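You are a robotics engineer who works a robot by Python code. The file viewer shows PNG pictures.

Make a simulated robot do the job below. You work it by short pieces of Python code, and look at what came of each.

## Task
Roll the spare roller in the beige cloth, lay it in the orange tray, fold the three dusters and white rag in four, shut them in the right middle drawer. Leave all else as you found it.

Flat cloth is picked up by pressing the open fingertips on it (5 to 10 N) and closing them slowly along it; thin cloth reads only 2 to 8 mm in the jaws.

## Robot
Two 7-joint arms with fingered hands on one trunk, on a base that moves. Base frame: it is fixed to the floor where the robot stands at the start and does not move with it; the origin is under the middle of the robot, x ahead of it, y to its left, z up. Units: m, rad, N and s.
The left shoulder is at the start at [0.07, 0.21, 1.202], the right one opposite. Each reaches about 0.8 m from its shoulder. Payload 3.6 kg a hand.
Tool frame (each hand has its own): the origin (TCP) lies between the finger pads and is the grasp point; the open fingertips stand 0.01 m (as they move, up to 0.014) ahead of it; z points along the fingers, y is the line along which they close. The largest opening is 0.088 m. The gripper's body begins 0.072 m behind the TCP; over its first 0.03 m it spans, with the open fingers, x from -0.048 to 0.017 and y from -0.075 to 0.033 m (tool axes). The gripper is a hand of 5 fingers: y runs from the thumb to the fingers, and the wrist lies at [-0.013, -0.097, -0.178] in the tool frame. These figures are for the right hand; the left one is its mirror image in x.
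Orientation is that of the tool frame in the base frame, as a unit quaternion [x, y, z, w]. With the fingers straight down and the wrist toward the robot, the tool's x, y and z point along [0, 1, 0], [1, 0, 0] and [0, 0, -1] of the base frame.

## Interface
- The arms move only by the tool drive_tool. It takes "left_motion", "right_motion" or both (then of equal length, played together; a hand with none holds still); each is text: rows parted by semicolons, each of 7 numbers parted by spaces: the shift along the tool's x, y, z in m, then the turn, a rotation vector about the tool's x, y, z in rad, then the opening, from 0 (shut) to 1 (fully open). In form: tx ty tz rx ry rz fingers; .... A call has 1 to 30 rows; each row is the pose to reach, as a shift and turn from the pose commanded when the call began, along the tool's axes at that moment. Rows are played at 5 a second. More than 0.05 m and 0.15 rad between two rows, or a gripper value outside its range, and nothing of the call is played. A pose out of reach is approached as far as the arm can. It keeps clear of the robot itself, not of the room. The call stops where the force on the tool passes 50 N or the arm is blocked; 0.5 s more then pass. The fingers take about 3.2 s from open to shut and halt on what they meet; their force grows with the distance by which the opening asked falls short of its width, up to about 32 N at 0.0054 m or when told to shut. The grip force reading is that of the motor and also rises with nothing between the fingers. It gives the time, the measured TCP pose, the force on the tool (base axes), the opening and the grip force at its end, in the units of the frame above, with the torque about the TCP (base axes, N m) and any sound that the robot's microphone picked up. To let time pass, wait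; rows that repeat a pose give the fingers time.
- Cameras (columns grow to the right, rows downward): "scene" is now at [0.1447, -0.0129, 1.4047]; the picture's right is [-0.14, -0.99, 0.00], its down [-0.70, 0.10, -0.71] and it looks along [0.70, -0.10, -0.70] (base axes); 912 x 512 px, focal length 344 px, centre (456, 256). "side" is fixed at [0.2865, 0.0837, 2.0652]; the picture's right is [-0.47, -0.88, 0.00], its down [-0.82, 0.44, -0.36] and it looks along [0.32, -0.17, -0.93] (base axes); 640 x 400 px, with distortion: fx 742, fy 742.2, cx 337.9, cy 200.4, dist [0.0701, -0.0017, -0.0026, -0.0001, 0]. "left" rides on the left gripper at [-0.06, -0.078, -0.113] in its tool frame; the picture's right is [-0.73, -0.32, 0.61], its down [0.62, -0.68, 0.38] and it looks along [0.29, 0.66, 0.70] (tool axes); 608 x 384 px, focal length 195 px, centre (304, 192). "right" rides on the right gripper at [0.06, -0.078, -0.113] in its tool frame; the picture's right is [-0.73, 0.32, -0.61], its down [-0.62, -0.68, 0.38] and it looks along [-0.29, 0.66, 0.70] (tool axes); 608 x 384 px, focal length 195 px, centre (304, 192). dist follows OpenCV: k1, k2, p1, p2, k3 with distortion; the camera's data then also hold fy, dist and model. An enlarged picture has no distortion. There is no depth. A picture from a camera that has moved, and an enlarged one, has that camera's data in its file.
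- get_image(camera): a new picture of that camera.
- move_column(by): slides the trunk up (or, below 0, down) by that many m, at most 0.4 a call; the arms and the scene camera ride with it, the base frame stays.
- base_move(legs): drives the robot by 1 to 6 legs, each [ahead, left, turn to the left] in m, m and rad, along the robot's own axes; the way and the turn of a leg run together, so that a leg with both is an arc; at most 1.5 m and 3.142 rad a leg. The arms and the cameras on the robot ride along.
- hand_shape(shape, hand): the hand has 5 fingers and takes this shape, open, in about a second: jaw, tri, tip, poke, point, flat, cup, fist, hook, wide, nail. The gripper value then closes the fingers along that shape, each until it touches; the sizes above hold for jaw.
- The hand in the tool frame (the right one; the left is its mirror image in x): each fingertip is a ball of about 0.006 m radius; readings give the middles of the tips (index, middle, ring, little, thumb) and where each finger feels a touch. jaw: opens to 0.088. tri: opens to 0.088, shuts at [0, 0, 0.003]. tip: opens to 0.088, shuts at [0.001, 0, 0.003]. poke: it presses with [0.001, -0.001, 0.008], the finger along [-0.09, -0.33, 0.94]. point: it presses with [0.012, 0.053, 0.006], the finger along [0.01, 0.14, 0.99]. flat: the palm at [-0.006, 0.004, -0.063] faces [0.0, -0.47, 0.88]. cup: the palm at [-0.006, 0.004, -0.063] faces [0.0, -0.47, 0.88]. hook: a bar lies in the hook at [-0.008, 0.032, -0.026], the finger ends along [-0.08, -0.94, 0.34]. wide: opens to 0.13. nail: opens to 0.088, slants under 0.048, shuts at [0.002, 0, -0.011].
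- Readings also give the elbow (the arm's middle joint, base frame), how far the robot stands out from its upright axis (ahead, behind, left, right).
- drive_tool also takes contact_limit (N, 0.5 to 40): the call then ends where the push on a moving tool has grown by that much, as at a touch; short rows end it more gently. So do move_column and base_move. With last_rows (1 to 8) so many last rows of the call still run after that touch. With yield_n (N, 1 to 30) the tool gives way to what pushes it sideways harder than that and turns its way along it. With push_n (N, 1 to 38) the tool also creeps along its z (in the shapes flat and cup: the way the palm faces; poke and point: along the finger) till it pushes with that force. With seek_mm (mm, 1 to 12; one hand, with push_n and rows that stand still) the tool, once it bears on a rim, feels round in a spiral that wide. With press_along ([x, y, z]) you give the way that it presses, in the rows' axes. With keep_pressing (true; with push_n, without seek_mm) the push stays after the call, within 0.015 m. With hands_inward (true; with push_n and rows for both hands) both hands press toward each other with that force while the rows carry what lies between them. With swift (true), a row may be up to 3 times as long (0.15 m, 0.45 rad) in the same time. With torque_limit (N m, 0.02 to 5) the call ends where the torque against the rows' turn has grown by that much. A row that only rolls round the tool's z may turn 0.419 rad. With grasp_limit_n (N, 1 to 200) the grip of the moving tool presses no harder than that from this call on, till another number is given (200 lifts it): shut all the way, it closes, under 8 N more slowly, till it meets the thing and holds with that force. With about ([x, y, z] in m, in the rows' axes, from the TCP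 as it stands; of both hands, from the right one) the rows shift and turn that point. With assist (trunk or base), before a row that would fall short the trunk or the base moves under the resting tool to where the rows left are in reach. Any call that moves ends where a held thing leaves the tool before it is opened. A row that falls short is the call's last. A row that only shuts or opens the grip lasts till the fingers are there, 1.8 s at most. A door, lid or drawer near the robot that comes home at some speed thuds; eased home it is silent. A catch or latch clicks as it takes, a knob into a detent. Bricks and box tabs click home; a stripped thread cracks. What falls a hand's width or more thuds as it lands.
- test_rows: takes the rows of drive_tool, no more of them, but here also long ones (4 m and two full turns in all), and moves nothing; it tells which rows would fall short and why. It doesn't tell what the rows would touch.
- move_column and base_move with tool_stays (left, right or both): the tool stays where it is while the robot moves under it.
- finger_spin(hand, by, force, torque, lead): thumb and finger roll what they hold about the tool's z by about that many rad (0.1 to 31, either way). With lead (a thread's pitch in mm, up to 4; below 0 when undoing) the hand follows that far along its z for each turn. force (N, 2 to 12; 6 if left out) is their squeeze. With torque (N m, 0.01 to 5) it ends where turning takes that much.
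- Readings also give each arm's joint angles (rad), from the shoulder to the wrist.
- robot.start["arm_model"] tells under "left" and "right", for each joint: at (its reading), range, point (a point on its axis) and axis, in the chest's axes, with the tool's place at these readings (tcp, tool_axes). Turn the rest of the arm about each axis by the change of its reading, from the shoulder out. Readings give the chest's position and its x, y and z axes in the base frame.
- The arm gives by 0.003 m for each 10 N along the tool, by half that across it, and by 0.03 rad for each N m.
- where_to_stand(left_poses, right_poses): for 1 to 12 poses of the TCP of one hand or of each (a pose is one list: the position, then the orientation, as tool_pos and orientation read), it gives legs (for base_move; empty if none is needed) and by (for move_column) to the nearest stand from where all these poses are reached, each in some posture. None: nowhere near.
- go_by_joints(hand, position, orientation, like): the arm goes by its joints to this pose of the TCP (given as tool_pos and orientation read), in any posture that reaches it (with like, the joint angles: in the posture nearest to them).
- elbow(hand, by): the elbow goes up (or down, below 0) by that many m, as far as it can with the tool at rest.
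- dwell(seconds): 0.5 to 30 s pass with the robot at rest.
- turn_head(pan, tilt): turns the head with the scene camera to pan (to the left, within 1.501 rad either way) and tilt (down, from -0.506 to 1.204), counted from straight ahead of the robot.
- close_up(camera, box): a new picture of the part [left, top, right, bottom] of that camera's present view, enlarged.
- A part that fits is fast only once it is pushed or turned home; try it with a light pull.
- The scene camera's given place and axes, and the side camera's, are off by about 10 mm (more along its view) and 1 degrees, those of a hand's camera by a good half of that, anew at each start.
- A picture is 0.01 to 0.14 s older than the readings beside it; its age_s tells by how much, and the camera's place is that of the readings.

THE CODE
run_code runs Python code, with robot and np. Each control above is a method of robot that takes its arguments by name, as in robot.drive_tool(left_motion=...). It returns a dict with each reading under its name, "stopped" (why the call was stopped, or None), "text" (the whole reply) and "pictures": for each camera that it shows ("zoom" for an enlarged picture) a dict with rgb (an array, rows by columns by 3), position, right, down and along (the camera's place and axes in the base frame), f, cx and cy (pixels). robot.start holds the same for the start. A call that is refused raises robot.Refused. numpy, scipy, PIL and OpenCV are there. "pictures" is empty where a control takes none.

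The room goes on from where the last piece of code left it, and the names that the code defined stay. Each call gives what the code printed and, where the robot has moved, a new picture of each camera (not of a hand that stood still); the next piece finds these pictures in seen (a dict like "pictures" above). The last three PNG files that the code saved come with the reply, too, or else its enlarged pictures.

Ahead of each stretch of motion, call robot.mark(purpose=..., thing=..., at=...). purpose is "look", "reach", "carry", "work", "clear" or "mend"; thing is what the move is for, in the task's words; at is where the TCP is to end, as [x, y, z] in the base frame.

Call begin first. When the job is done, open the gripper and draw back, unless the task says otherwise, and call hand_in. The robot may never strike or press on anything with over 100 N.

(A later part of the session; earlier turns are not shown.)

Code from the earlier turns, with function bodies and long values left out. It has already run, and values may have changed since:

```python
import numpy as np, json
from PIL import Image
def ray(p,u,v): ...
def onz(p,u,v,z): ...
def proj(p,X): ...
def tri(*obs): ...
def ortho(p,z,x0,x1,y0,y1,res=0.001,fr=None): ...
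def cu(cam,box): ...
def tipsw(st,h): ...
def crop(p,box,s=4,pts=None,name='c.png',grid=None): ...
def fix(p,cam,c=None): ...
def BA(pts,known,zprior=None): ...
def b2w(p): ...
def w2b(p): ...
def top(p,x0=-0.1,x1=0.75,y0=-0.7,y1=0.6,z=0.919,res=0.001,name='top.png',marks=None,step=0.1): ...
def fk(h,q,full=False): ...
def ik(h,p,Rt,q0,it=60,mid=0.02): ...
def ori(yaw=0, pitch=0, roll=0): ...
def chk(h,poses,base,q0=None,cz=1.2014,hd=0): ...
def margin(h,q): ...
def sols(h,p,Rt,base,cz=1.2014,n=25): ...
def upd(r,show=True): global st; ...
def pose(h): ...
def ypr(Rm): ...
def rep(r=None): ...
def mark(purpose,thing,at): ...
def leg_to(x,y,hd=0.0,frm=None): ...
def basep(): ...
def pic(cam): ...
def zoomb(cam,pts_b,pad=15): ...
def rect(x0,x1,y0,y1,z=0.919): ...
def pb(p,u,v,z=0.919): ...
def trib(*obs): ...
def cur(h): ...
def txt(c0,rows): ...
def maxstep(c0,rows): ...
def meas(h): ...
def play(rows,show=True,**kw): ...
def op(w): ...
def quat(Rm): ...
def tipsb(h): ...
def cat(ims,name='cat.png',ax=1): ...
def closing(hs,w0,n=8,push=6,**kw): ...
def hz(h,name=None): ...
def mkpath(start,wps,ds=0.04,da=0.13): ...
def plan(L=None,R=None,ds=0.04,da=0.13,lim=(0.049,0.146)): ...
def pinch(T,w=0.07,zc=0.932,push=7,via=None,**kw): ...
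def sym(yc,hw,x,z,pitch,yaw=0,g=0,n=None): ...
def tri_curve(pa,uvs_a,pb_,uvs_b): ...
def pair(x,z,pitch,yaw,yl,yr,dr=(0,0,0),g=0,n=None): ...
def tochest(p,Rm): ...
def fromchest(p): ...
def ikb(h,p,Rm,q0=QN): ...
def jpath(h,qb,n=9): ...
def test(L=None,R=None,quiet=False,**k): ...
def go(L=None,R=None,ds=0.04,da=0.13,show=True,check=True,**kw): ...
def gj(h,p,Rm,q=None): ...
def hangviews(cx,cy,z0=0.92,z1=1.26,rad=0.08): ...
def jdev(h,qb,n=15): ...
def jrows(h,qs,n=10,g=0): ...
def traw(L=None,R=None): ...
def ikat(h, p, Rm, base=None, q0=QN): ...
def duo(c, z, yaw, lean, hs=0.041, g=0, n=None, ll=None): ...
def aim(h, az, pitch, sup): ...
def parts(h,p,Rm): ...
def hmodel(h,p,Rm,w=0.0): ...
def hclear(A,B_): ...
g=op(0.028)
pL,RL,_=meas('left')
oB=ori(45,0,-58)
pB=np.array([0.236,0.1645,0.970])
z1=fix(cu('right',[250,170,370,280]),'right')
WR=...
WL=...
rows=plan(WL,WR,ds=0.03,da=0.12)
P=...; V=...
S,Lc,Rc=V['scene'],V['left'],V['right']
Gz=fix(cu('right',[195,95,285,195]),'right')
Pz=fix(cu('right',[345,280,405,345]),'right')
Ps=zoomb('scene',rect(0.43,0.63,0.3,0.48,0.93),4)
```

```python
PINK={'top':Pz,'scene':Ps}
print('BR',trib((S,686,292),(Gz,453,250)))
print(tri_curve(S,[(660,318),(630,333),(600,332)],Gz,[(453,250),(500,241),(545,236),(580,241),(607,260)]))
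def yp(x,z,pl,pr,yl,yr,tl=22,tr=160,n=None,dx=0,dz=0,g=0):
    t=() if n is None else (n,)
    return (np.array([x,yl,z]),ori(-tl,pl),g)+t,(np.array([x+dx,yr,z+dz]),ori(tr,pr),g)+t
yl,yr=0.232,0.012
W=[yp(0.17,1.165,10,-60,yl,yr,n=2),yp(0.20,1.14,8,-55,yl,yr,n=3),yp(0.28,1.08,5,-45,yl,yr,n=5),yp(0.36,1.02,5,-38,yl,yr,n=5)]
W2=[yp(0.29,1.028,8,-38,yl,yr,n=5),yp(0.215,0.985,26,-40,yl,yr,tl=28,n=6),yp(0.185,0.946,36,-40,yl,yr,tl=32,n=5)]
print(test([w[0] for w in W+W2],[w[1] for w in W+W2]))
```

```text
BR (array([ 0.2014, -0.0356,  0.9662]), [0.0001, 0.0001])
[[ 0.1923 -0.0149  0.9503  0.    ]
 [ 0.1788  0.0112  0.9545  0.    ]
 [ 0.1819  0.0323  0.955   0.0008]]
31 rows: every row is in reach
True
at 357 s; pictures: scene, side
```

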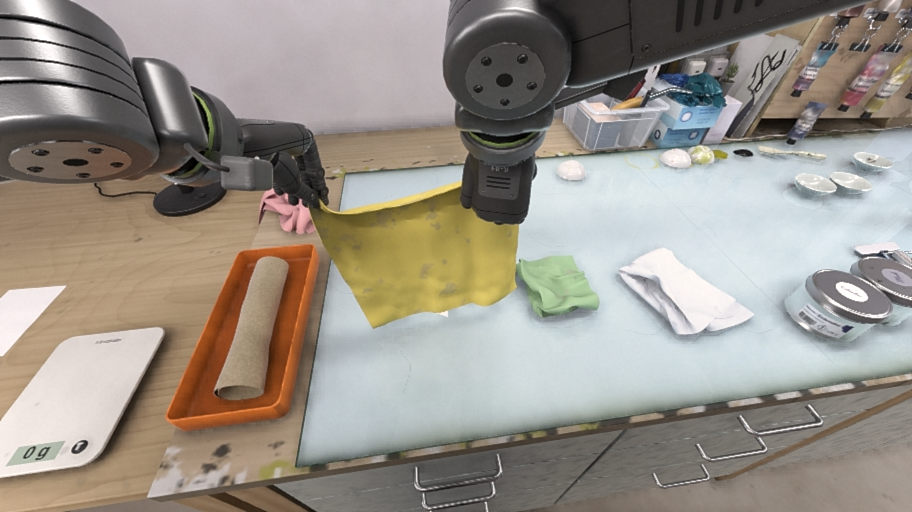

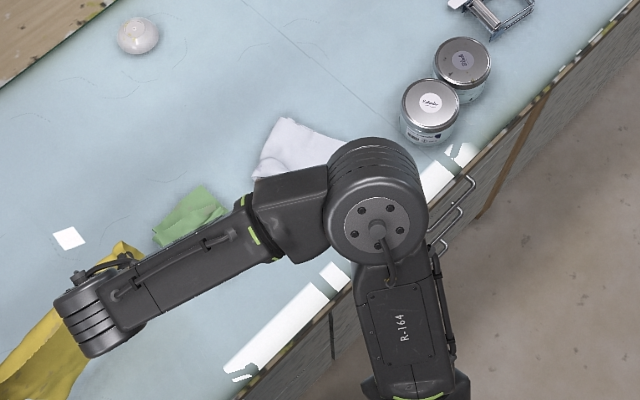

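```python
yl,yr=0.243,0.021
W=[yp(0.155,1.178,10,-58,yl,yr,n=3,dz=-0.008),yp(0.19,1.148,8,-52,yl,yr,n=3,dz=-0.008),yp(0.28,1.083,5,-44,yl,yr,n=5,dz=-0.006),yp(0.365,1.02,5,-38,yl,yr,n=6,dz=-0.004)]
mark('work','yellow duster',W[-1][1][0])
r=go([w[0] for w in W],[w[1] for w in W])
z=zoomb('scene',rect(0.14,0.38,-0.02,0.27)+rect(0.37,0.37,0.0,0.25,1.03),5); Image.fromarray(z['rgb']).save('a.png')
top(z,0.10,0.40,-0.06,0.30,z=0.921,res=0.0005,name='b.png',step=0.05)
```

```text
t=361.9 stop=None base=[-0.296  0.11  -0.001] cz=1.200
  L p=[0.3658 0.2438 1.0208] ypr=[-22.    5.2   0.2] w=0.0000 g=32.0 F=[-0.2 -0.8  0. ] q=[1.83, 0.58, -2.02, 1.41, 1.43, -0.65, 0.6]
  R p=[0.3651 0.0225 1.0155] ypr=[160.5 -37.9   0.4] w=0.0000 g=32.3 F=[-1.   0.7  1.4] q=[1.77, 0.02, -2.12, 0.66, 2.11, -1.41, -2.26]
  | left joints allow a turn about the tool's z of: [1.222, -1.745] | right joints allow a turn about the tool's z of: [1.396, 0.0]
at 362 s; pictures: scene, right, left, side, a.png, b.png
```

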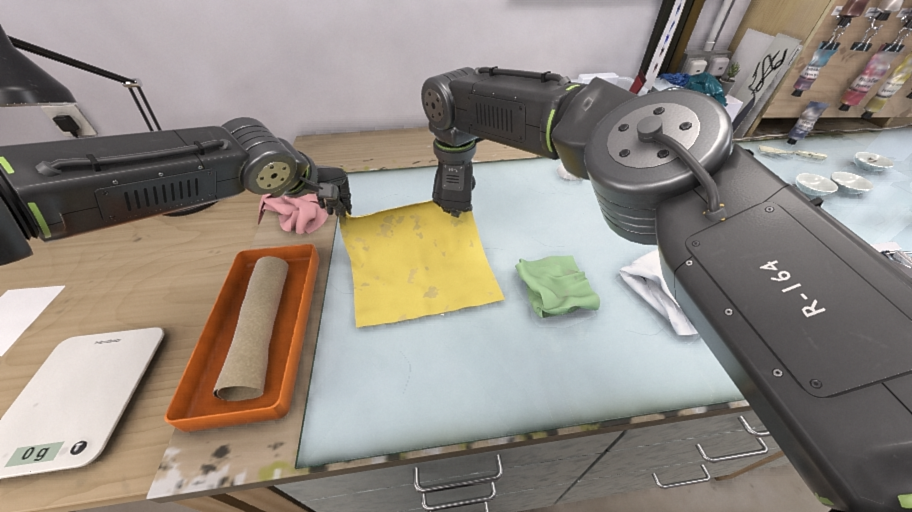

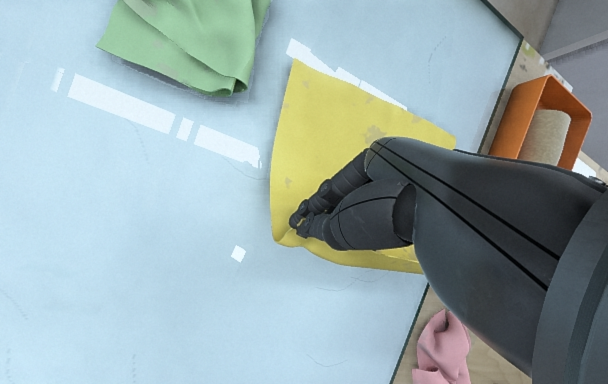

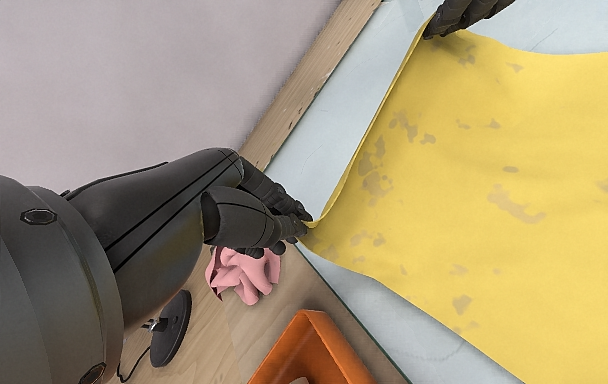

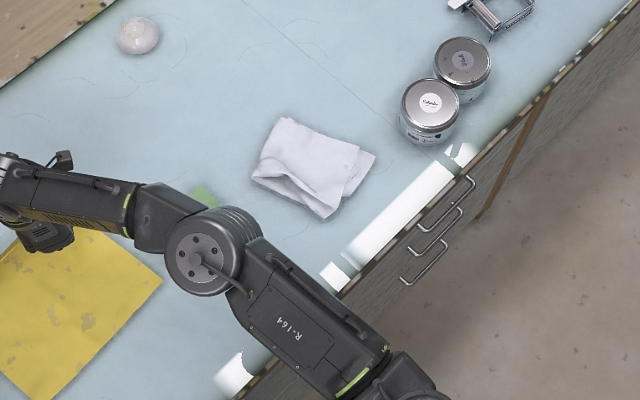

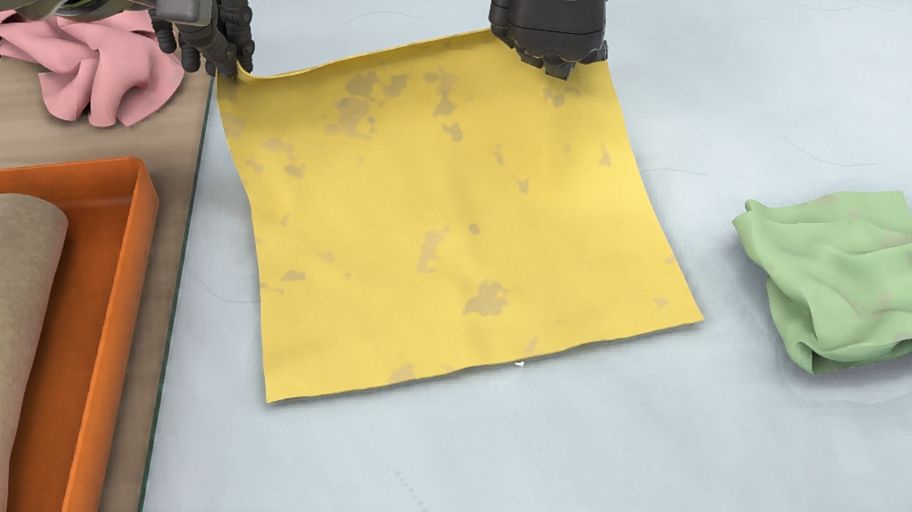

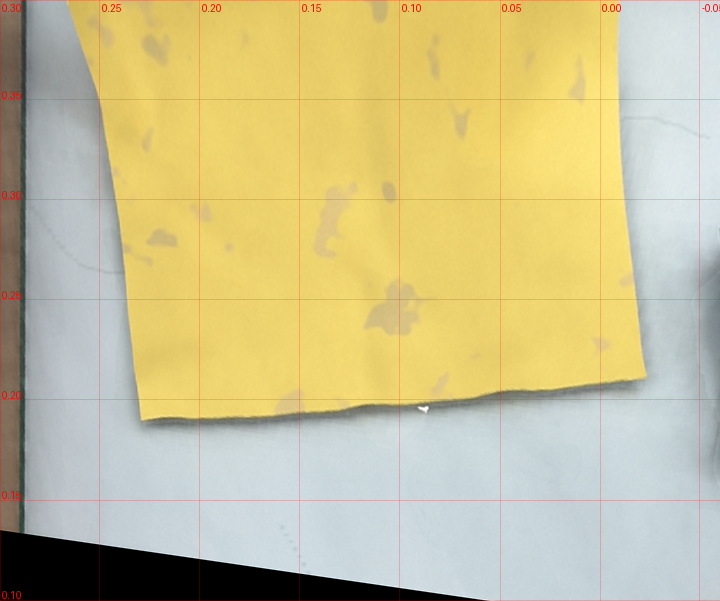

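```python
WL=[((0.31,0.228,1.028),ori(-20,10),0,4),((0.24,0.219,0.985),ori(-16,26),0,6),((0.213,0.216,0.945),ori(-14,36),0,5)]
WR=[((0.322,0.007,1.024),ori(155,-42),0,4),((0.258,-0.002,0.985),ori(148,-48),0,6),((0.235,-0.005,0.948),ori(145,-52),0,5)]
for w_ in (0,0.022):
    M=hmodel('right',WR[-1][0],WR[-1][1],w_); print((M[0][:,2]-M[1]).min())
if test(WL,WR):
    mark('work','yellow duster',WR[-1][0])
    r=go(WL,WR)
    z=zoomb('scene',rect(0.16,0.35,-0.04,0.25),5); Image.fromarray(z['rgb']).save('a.png')
    top(pic('side'),0.13,0.38,-0.06,0.30,z=0.925,res=0.0005,name='b.png',step=0.05)
    cat([hz('left'),hz('right')],'c.png')
```

```text
0.9343216914837273
0.9263724942380344
15 rows: every row is in reach
t=369.1 stop=None base=[-0.298  0.11  -0.001] cz=1.202
  L p=[0.2132 0.2163 0.9454] ypr=[-14.2  35.9   0.3] w=0.0000 g=32.5 F=[ 0.1 -1.8 -0.1] q=[1.37, 0.87, -1.98, 2.22, -0.29, -1.15, 1.83]
  R p=[ 0.234  -0.0049  0.9477] ypr=[144.6 -52.1  -0.5] w=0.0000 g=32.0 F=[-0.2  0.4  1.6] q=[1.89, 0.33, -2.2, 1.72, 1.55, -1.11, -1.17]
  | left joints allow a turn about the tool's z of: [5.061, -0.349] | right joints allow a turn about the tool's z of: [1.92, -1.047]
at 369 s; pictures: scene, right, left, side, a.png, b.png, c.png
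```

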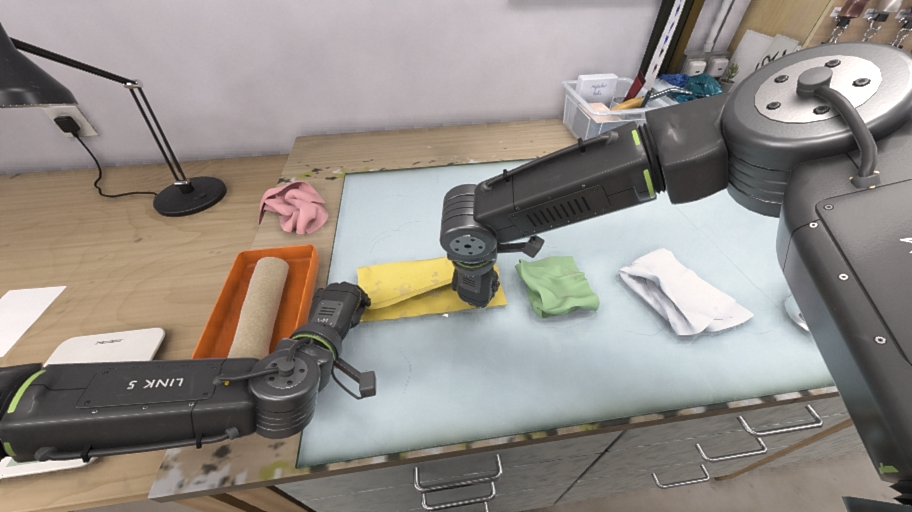

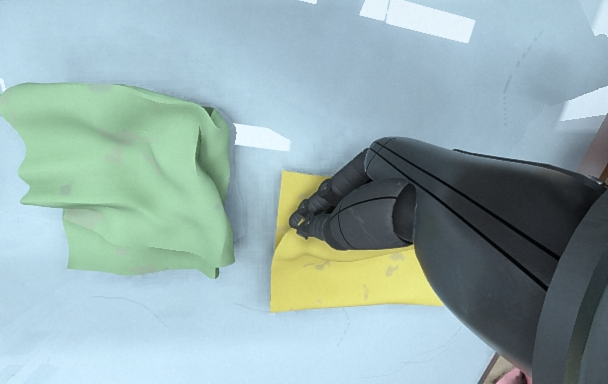

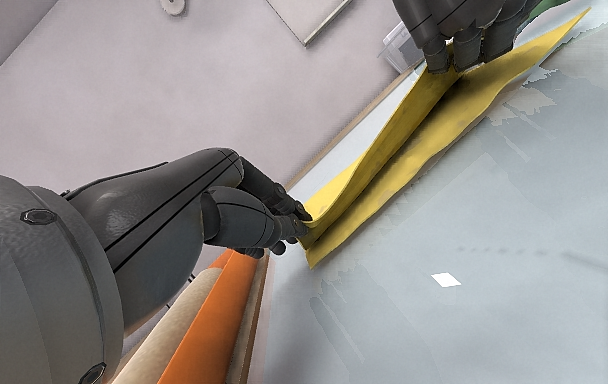

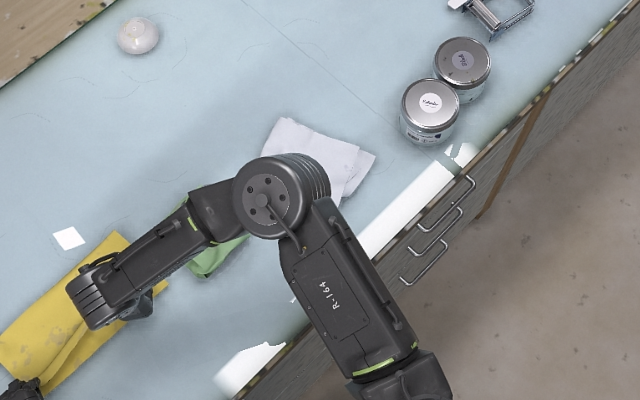

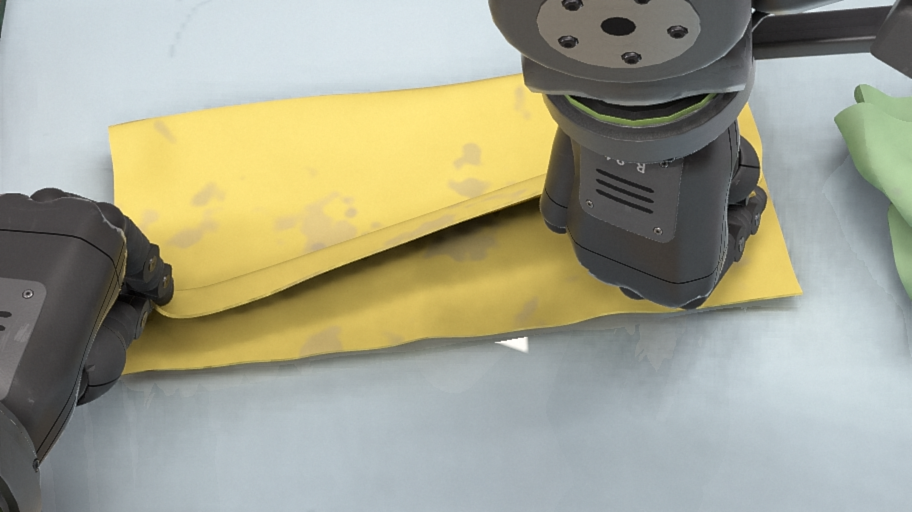

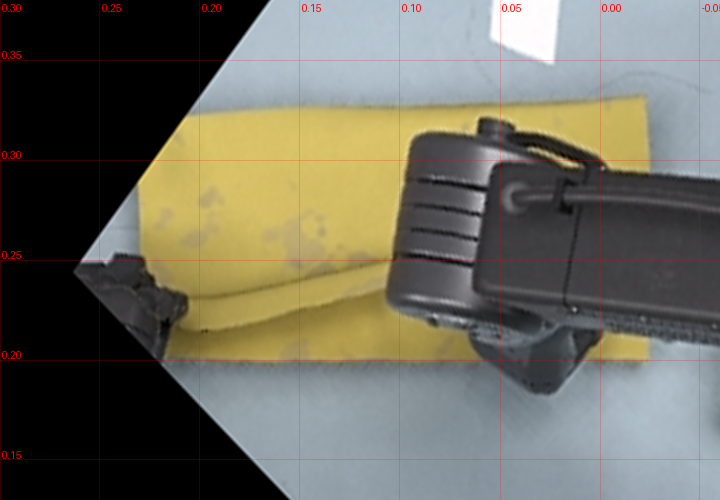

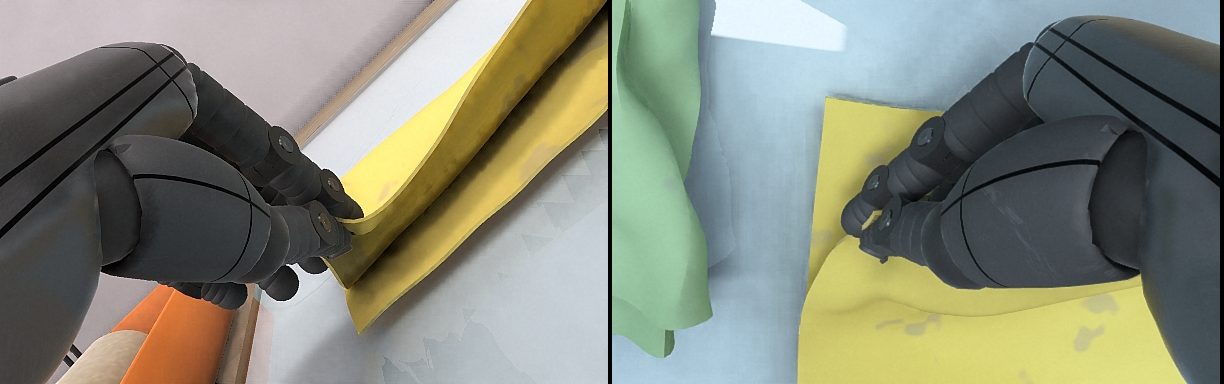

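```python
g=op(0.02)
WL=[((0.213,0.216,0.945),ori(-14,36),0,2),((0.212,0.216,0.946),ori(-14,37),g,2),((0.183,0.222,0.949),ori(-16,37),g,3),((0.165,0.226,0.975),ori(-22,32),op(0.025),2),((0.21,0.215,1.04),ori(-50,14),op(0.05),5)]
WR=[((0.221,-0.006,0.948),ori(145,-52),0,2),((0.220,-0.006,0.951),ori(145,-52),g,2),((0.178,-0.010,0.953),ori(145,-52),g,3),((0.155,-0.012,0.975),ori(140,-46),op(0.025),2),((0.165,-0.01,1.04),ori(112,-18),op(0.05),5)]
if test(WL,WR):
    mark('clear','yellow duster',WR[-1][0])
    r=go(WL,WR)
    z=zoomb('scene',rect(0.16,0.35,-0.04,0.25),5); Image.fromarray(z['rgb']).save('a.png')
    top(z,0.13,0.38,-0.06,0.30,z=0.925,res=0.0005,name='b.png',step=0.05)
```

```text
15 rows: every row is in reach
t=373.5 stop=None base=[-0.298  0.11  -0.001] cz=1.201
  L p=[0.2097 0.2149 1.039 ] ypr=[-49.7  14.2  -0.1] w=0.0493 g=0.1 F=[ 0.1 -0.1 -0.8] q=[2.3, 0.75, -2.54, 2.06, 1.24, -0.12, 0.7]
  R p=[ 0.166  -0.0108  1.0404] ypr=[112.  -18.1   0.3] w=0.0493 g=0.0 F=[-0.6 -0.8  0.5] q=[1.96, 0.66, -1.96, 1.76, 2.13, -1.2, -1.02]
  | left joints allow a turn about the tool's z of: [0.0, 0.0] | right joints allow a turn about the tool's z of: [3.316, -0.698]
at 374 s; pictures: scene, right, left, side, a.png, b.png
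```

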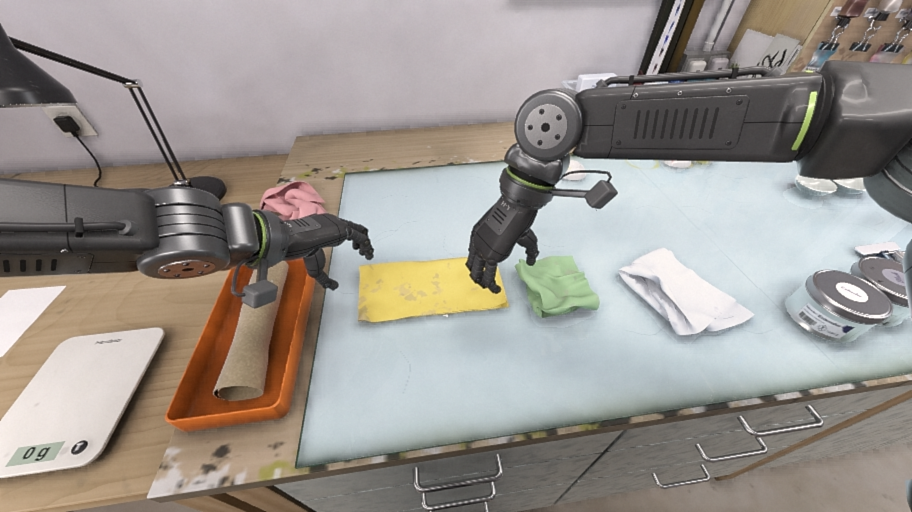

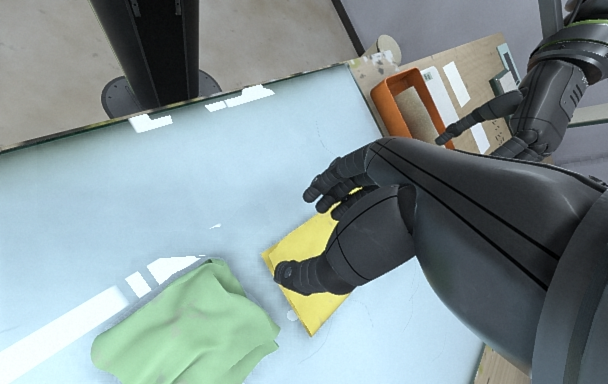

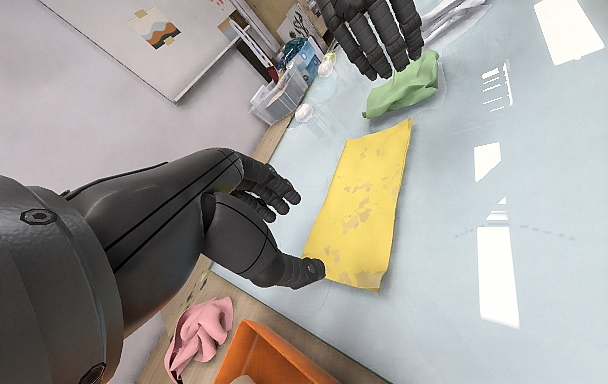

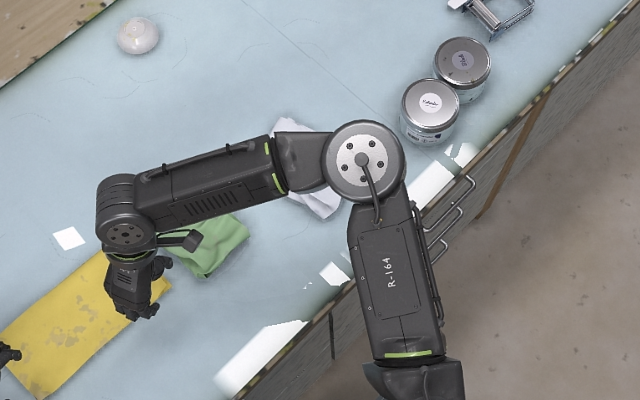

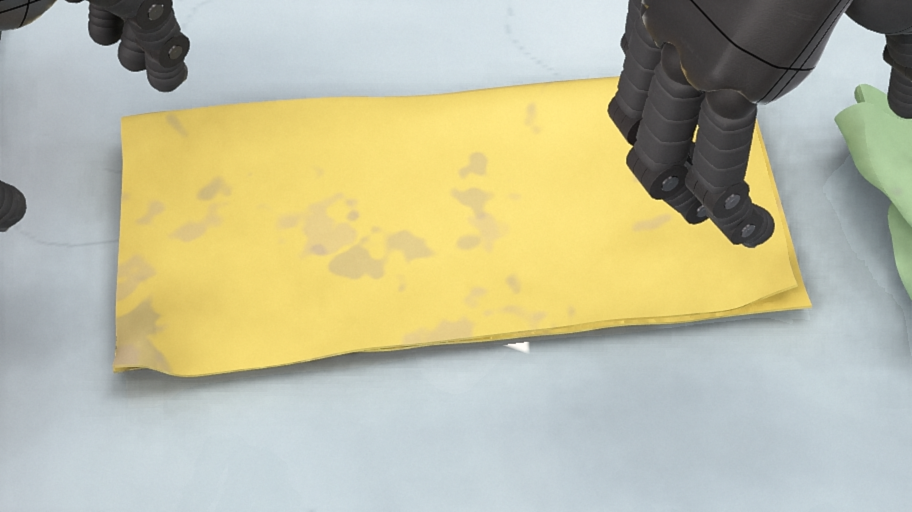

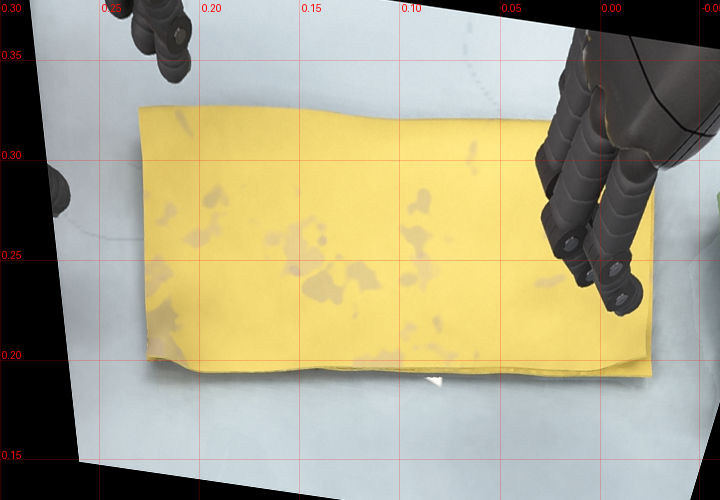

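```python
pL=np.array([0.302,0.101]); pR=np.array([0.2135,0.1025]); oL=ori(-91,2); oR=ori(89,2); w=0.08; g=op(w)
WL=[((0.285,0.15,1.01),ori(-78,6),g),(np.r_[pL,0.965],oL,g),(np.r_[pL,0.935],oL,g)]
WR=[((0.20,0.05,1.01),ori(95,-4),g),(np.r_[pR,0.965],oR,g),(np.r_[pR,0.935],oR,g)]
c0=(pL+pR)/2; hs=0.0443
for xc,y0 in [(0.088,-0.10),(0.088,-0.03),(0.09,0.05)]:
    W=[duo(c0,0.975,-1,0,hs),duo(c0+[-0.01,-0.005],1.045,0,0,hs),duo((xc,y0-0.055),1.05,0,10,hs,ll=20),duo((xc,y0-0.05),1.022,0,14,hs,ll=26),duo((xc,y0),0.975,0,26,hs,ll=37),duo((xc,y0+0.055),0.945,0,35,hs,ll=43),duo((xc,y0+0.10),0.95,0,35,hs,ll=42)]
    print(test(WL+[x[0] for x in W],WR+[x[1] for x in W]))
```

```text
27 rows: every row is in reach
True
26 rows: every row is in reach
True
24 rows: every row is in reach
True
at 374 s; pictures: scene, side
```

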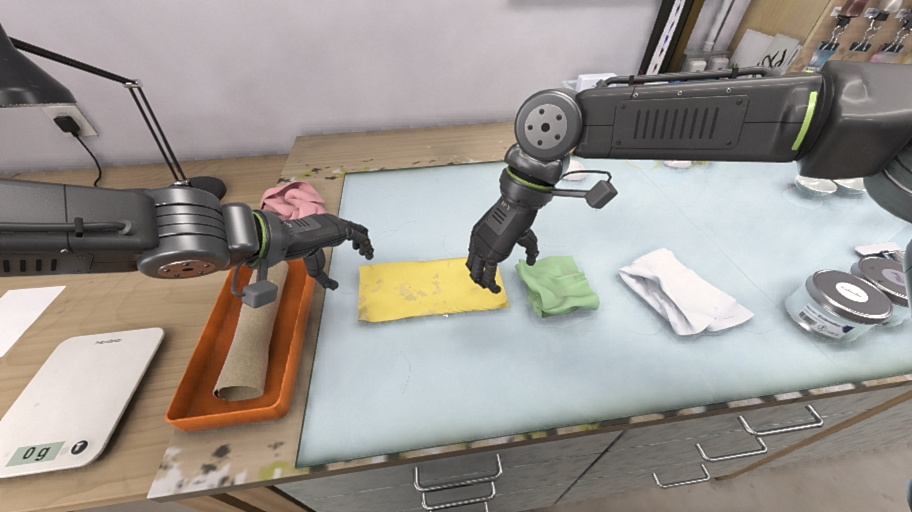

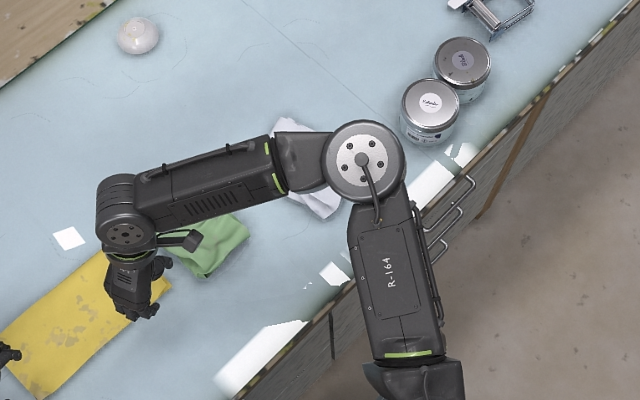

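```python
for xc,y0 in [(0.035,-0.065),(0.05,-0.065)]:
    W=[duo(c0,0.975,-1,0,hs),duo(c0+[-0.01,-0.005],1.045,0,0,hs),duo((xc,y0-0.055),1.05,0,10,hs,ll=20),duo((xc,y0-0.05),1.022,0,14,hs,ll=26),duo((xc,y0),0.975,0,26,hs,ll=37),duo((xc,y0+0.055),0.945,0,35,hs,ll=43),duo((xc,y0+0.10),0.95,0,35,hs,ll=42)]
    print(test(WL+[x[0] for x in W],WR+[x[1] for x in W]))
    for x in W[2:]:
        q,ep,er=ikb('right',x[1][0],x[1][1],np.array([1.8,0.7,-1.8,1.7,2.0,-1.2,-0.8])); q2,ep2,er2=ikb('left',x[0][0],x[0][1],np.array([1.4,0.3,-1.7,1.3,-0.4,0.7,1.8]))
        print(q.round(2),round(ep,3),q2.round(2),round(ep2,3),fromchest(fk('left',q2,True)[2][3]).round(2))
```

```text
27 rows: right hand would fall short: row 22, 23, 24 (row 22: joint 4 at its end (1 is at the shoulder); short by 0.022 m and 0.07 rad; another posture of the arm reaches the last pose; with assist the robot looks for a place from which the rows are in reach)
False
[ 1.62  1.52 -1.44  2.47  1.99 -1.29 -0.63] 0.0 [ 2.05 -0.04 -2.1   1.73  0.16  0.06  1.83] 0.0 [0.05 0.28 1.33]
[ 1.61  1.46 -1.54  2.48  1.84 -1.27 -0.56] 0.006 [ 1.83  0.06 -2.03  1.77  0.1  -0.02  1.68] 0.0 [0.07 0.31 1.27]
[ 1.77  1.07 -1.89  2.48  1.53 -1.22 -0.13] 0.015 [ 1.41  0.34 -1.86  1.86 -0.25  0.    1.58] 0.0 [0.06 0.4  1.15]
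[ 1.83  0.62 -2.06  2.42  1.46 -1.16  0.2 ] 0.0 [ 1.1   0.55 -1.65  1.88 -0.49  0.18  1.54] 0.0 [0.01 0.46 1.07]
[ 1.86  0.43 -2.03  2.34  1.52 -1.12  0.29] 0.0 [ 1.1   0.7  -1.63  1.96 -0.53  0.25  1.57] 0.0 [-0.    0.49  1.08]
27 rows: every row is in reach
True
[ 1.66  1.48 -1.49  2.42  1.98 -1.29 -0.65] 0.0 [ 2.03 -0.04 -2.1   1.67  0.08  0.11  1.9 ] 0.0 [0.05 0.28 1.32]
[ 1.64  1.42 -1.57  2.45  1.84 -1.26 -0.58] 0.0 [ 1.82  0.06 -2.03  1.71  0.03  0.03  1.74] 0.0 [0.07 0.31 1.27]
[ 1.77  1.05 -1.89  2.47  1.55 -1.21 -0.17] 0.0 [ 1.41  0.34 -1.84  1.8  -0.3   0.05  1.62] 0.0 [0.06 0.4  1.14]
[ 1.83  0.62 -2.05  2.37  1.48 -1.16  0.15] 0.0 [ 1.1   0.54 -1.62  1.83 -0.49  0.23  1.55] 0.0 [0.02 0.45 1.07]
[ 1.85  0.44 -2.02  2.3   1.54 -1.12  0.23] 0.0 [ 1.1   0.68 -1.6   1.9  -0.52  0.29  1.58] 0.0 [-0.    0.49  1.08]
at 374 s; pictures: scene, side
```

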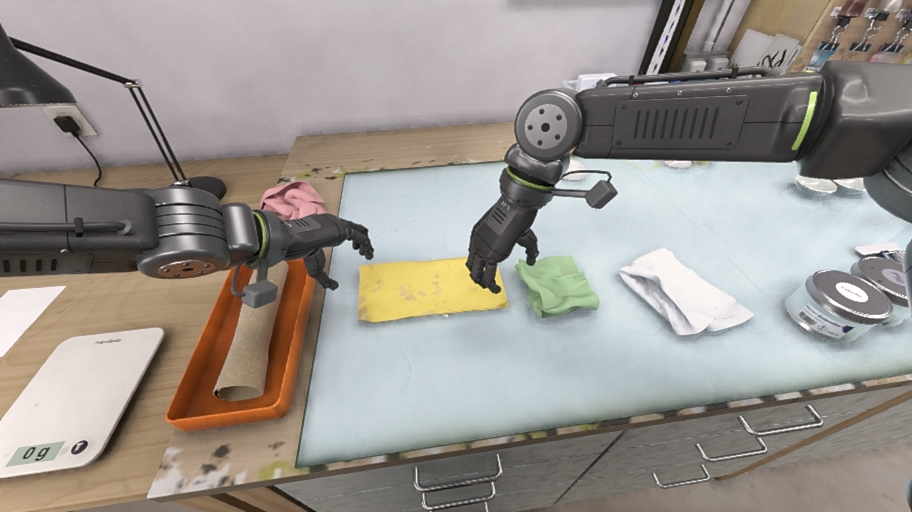

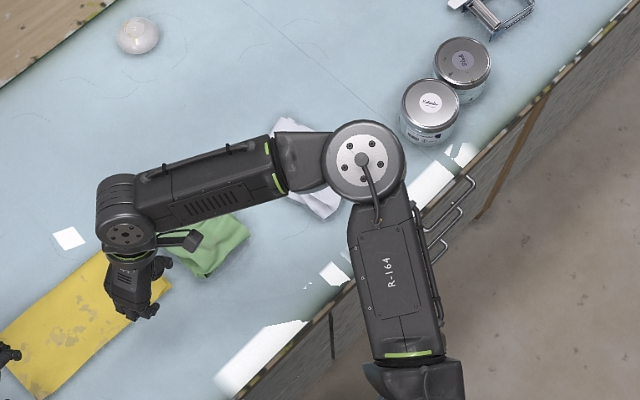

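```python
mark('reach','yellow duster',np.r_[pR,0.933])
r=pinch({'left':(pL,oL),'right':(pR,oR)},w=0.08,via={'left':WL[:1],'right':WR[:1]},zc=0.933,push=8)
z1=[hz('left'),hz('right')]
if not r['stopped']:
    mark('work','yellow duster',np.r_[pR,0.975])
    r=go([(np.r_[pL,0.975],oL,0,4)],[(np.r_[pR,0.975],oR,0,4)])
cat([z1[1],hz('right')],'a.png')
z=zoomb('scene',rect(0.17,0.33,0.0,0.2)+[(0.28,0.1,1.0)],5); Image.fromarray(z['rgb']).save('b.png')
```

```text
t=382.4 stop=None base=[-0.298  0.109 -0.001] cz=1.200
  L p=[0.3016 0.1015 0.9299] ypr=[-90.8   2.1  -0.1] w=0.0064 g=32.1 F=[ 0.6 -0.5  3.1] q=[1.49, 0.22, -1.78, 0.9, 2.3, -0.98, -1.18]
  R p=[0.2129 0.1027 0.9308] ypr=[88.7  2.  -0.3] w=0.0000 g=31.6 F=[-1.3  0.2  8.6] q=[1.63, 0.48, -1.96, 1.53, 2.17, -0.67, -0.85]
  | left_mean force: [-0.19, -1.51, 7.72] | right_mean force: [0.08, 0.42, 8.03] | left joints allow a turn about the tool's z of: [0.349, -0.698] | right joints allow a turn about the tool's z of: [0.349, -0.873]
t=383.7 stop=None base=[-0.297  0.109 -0.001] cz=1.200
  L p=[0.3023 0.1007 0.9727] ypr=[-91.4   1.9  -0.2] w=0.0064 g=32.2 F=[ 0.3  0.1 -1. ] q=[1.56, 0.24, -1.76, 0.94, 2.28, -1.04, -1.11]
  R p=[0.2139 0.102  0.9714] ypr=[89.2  2.3  0.4] w=0.0000 g=32.1 F=[-0.7  0.   0.1] q=[1.69, 0.5, -1.91, 1.56, 2.19, -0.75, -0.82]
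  | left joints allow a turn about the tool's z of: [0.349, -0.873] | right joints allow a turn about the tool's z of: [0.524, -0.873]
at 384 s; pictures: scene, right, left, side, a.png, b.png
```

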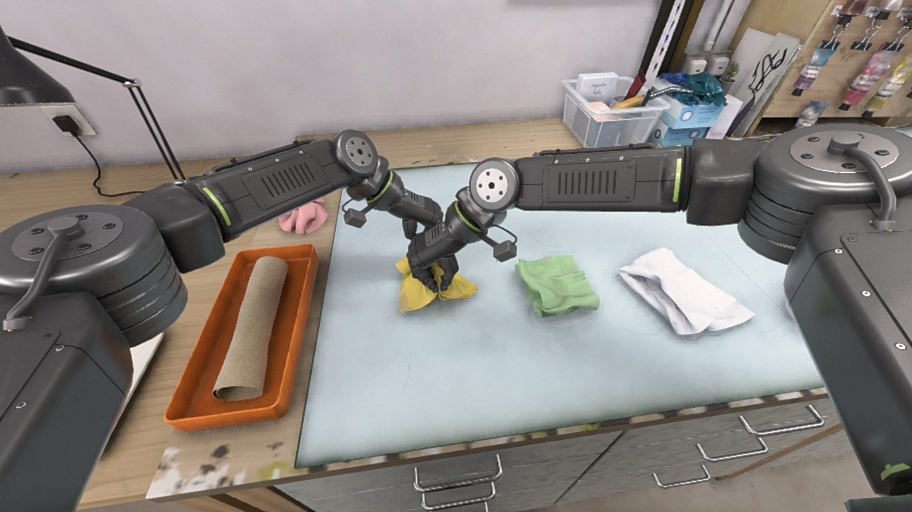

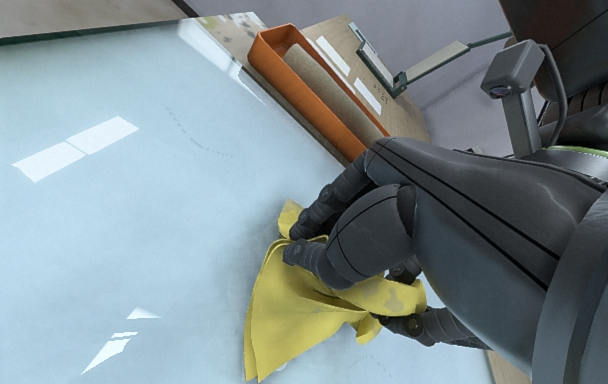

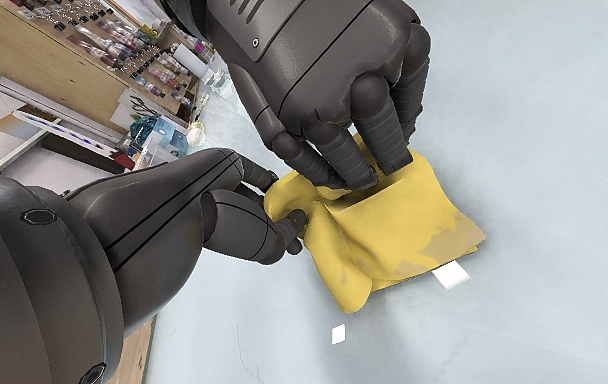

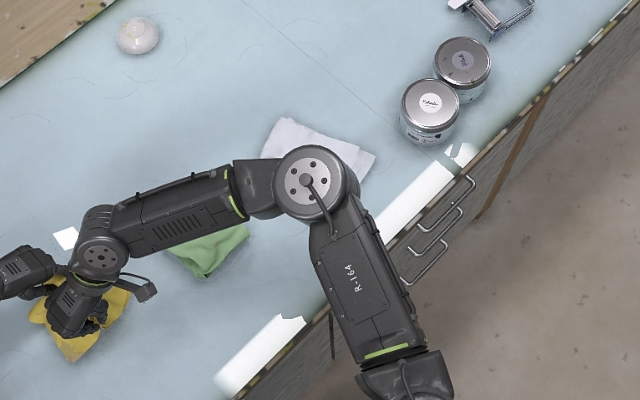

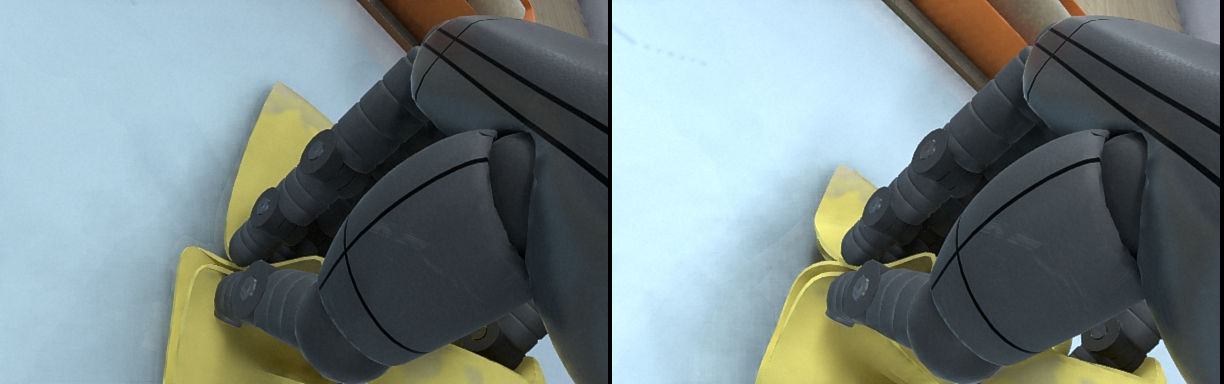

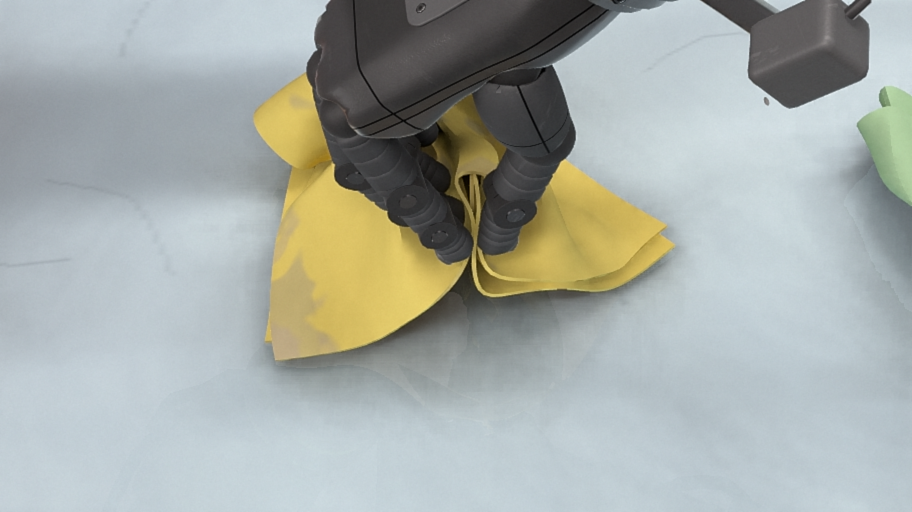

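```python
hs=0.0455
W=[duo(c0+[-0.004,-0.004],1.04,-1,0,hs,n=5),duo(c0+[-0.06,-0.10],1.052,0,8,hs,ll=16,n=7)]
mark('work','yellow duster',W[-1][1][0])
r=go([x[0] for x in W],[x[1] for x in W],show=False)
mark('carry','yellow duster',(-0.012,-0.12,1.05))
r=upd(robot.base_move(legs=[leg_to(-0.297-0.165,0.11-0.12)]))
c=(meas('left')[0]+meas('right')[0])/2; print(c)
P=rect(c[0]-0.08,c[0]+0.08,c[1]-0.06,c[1]+0.06)+rect(c[0]-0.06,c[0]+0.06,c[1]-0.03,c[1]+0.03,1.06)
V={c_:zoomb(c_,P,5) for c_ in ['scene','left','right']}
Image.fromarray(V['scene']['rgb']).save('a.png'); cat([V['left'],V['right']],'b.png')
```

```text
t=389.3 stop=None base=[-0.462 -0.009 -0.002] cz=1.199
  L p=[ 0.0785 -0.1178  1.0518] ypr=[-90.1  15.8   0.2] w=0.0064 g=31.7 F=[-1.3  0.2 -0.6] q=[1.66, 0.27, -1.72, 1.29, 2.36, -0.75, -0.89]
  R p=[-0.0128 -0.1165  1.052 ] ypr=[89.7 -7.9  0. ] w=0.0000 g=32.3 F=[-0.7 -0.3  0. ] q=[2.02, 0.78, -2.0, 1.9, 2.14, -0.96, -0.67]
[ 0.0329 -0.1172  1.0519]
at 390 s; pictures: scene, right, left, side, a.png, b.png
```

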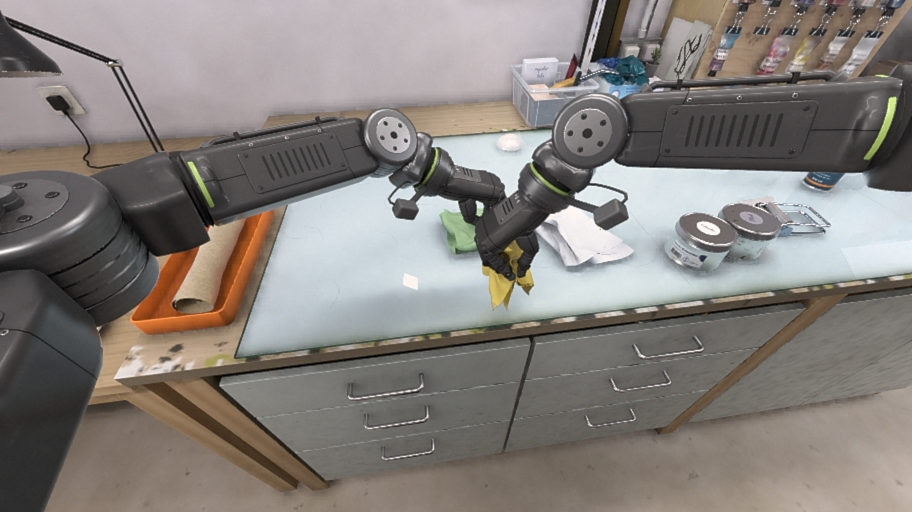

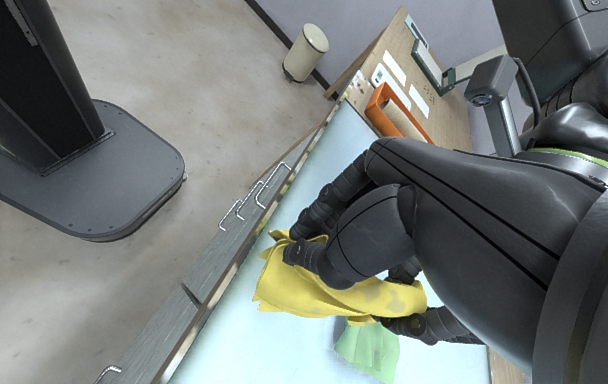

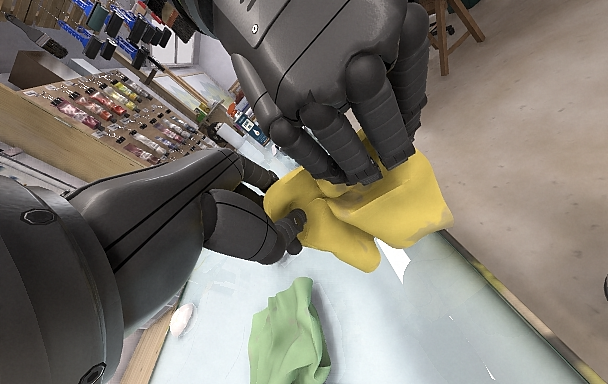

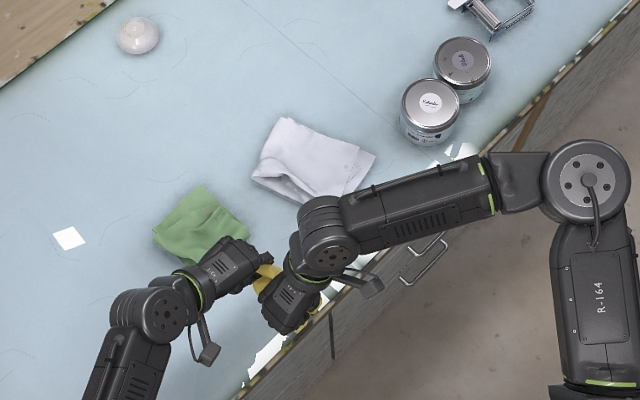

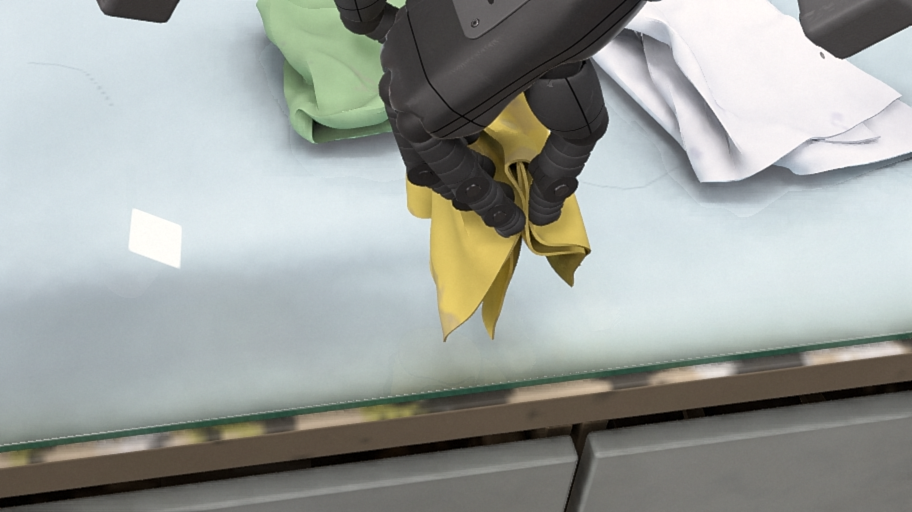

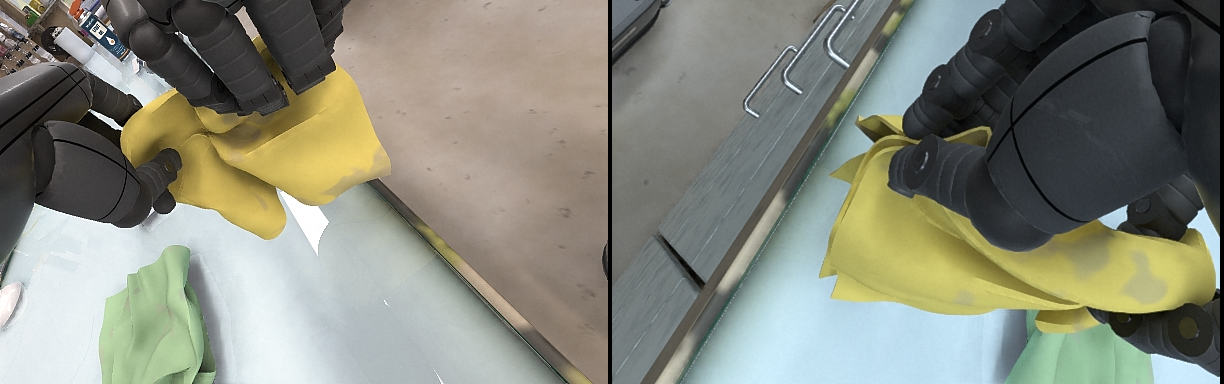

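```python
cat([fix(cu('left',[250,140,470,290]),'left'),fix(cu('right',[240,200,450,345]),'right')],'a.png')
S,Lc,Rc=V['scene'],V['left'],V['right']
print(trib((S,445,342),(Lc,389,172),(Rc,247,117)))
print(trib((S,492,339),(Rc,221,176)))
print(trib((S,573,286),(Rc,221,297)),trib((S,590,250),(Rc,208,277)))
print(trib((S,420,217),(Lc,272,238)),trib((Rc,450,332),(Lc,272,238)))
print(tipsb('left'),tipsb('right'))
```

```text
(array([-0.0095, -0.1043,  0.9711]), [0.0017, 0.0018, 0.0018])
(array([-0.0027, -0.1285,  0.958 ]), [0.0008, 0.0008])
(array([ 0.0228, -0.1715,  0.9581]), [0.0029, 0.0029]) (array([-0.0047, -0.1662,  1.0115]), [0.0019, 0.0019])
(array([ 0.0706, -0.1126,  0.9608]), [0.0014, 0.0014]) (array([ 0.0843, -0.1228,  0.9959]), [0.0317, 0.0317])
[[ 0.0738 -0.1354  1.0536]
 [ 0.0868 -0.1065  1.05  ]
 [ 0.1013 -0.1176  1.0504]
 [ 0.114  -0.1147  1.0613]
 [ 0.0725 -0.1211  1.0581]] [[-0.0173 -0.1231  1.0532]
 [-0.0045 -0.1227  1.0516]
 [ 0.01   -0.1185  1.0526]
 [ 0.0235 -0.1155  1.0617]
 [-0.0126 -0.1371  1.053 ]]
at 390 s; pictures: a.png
```

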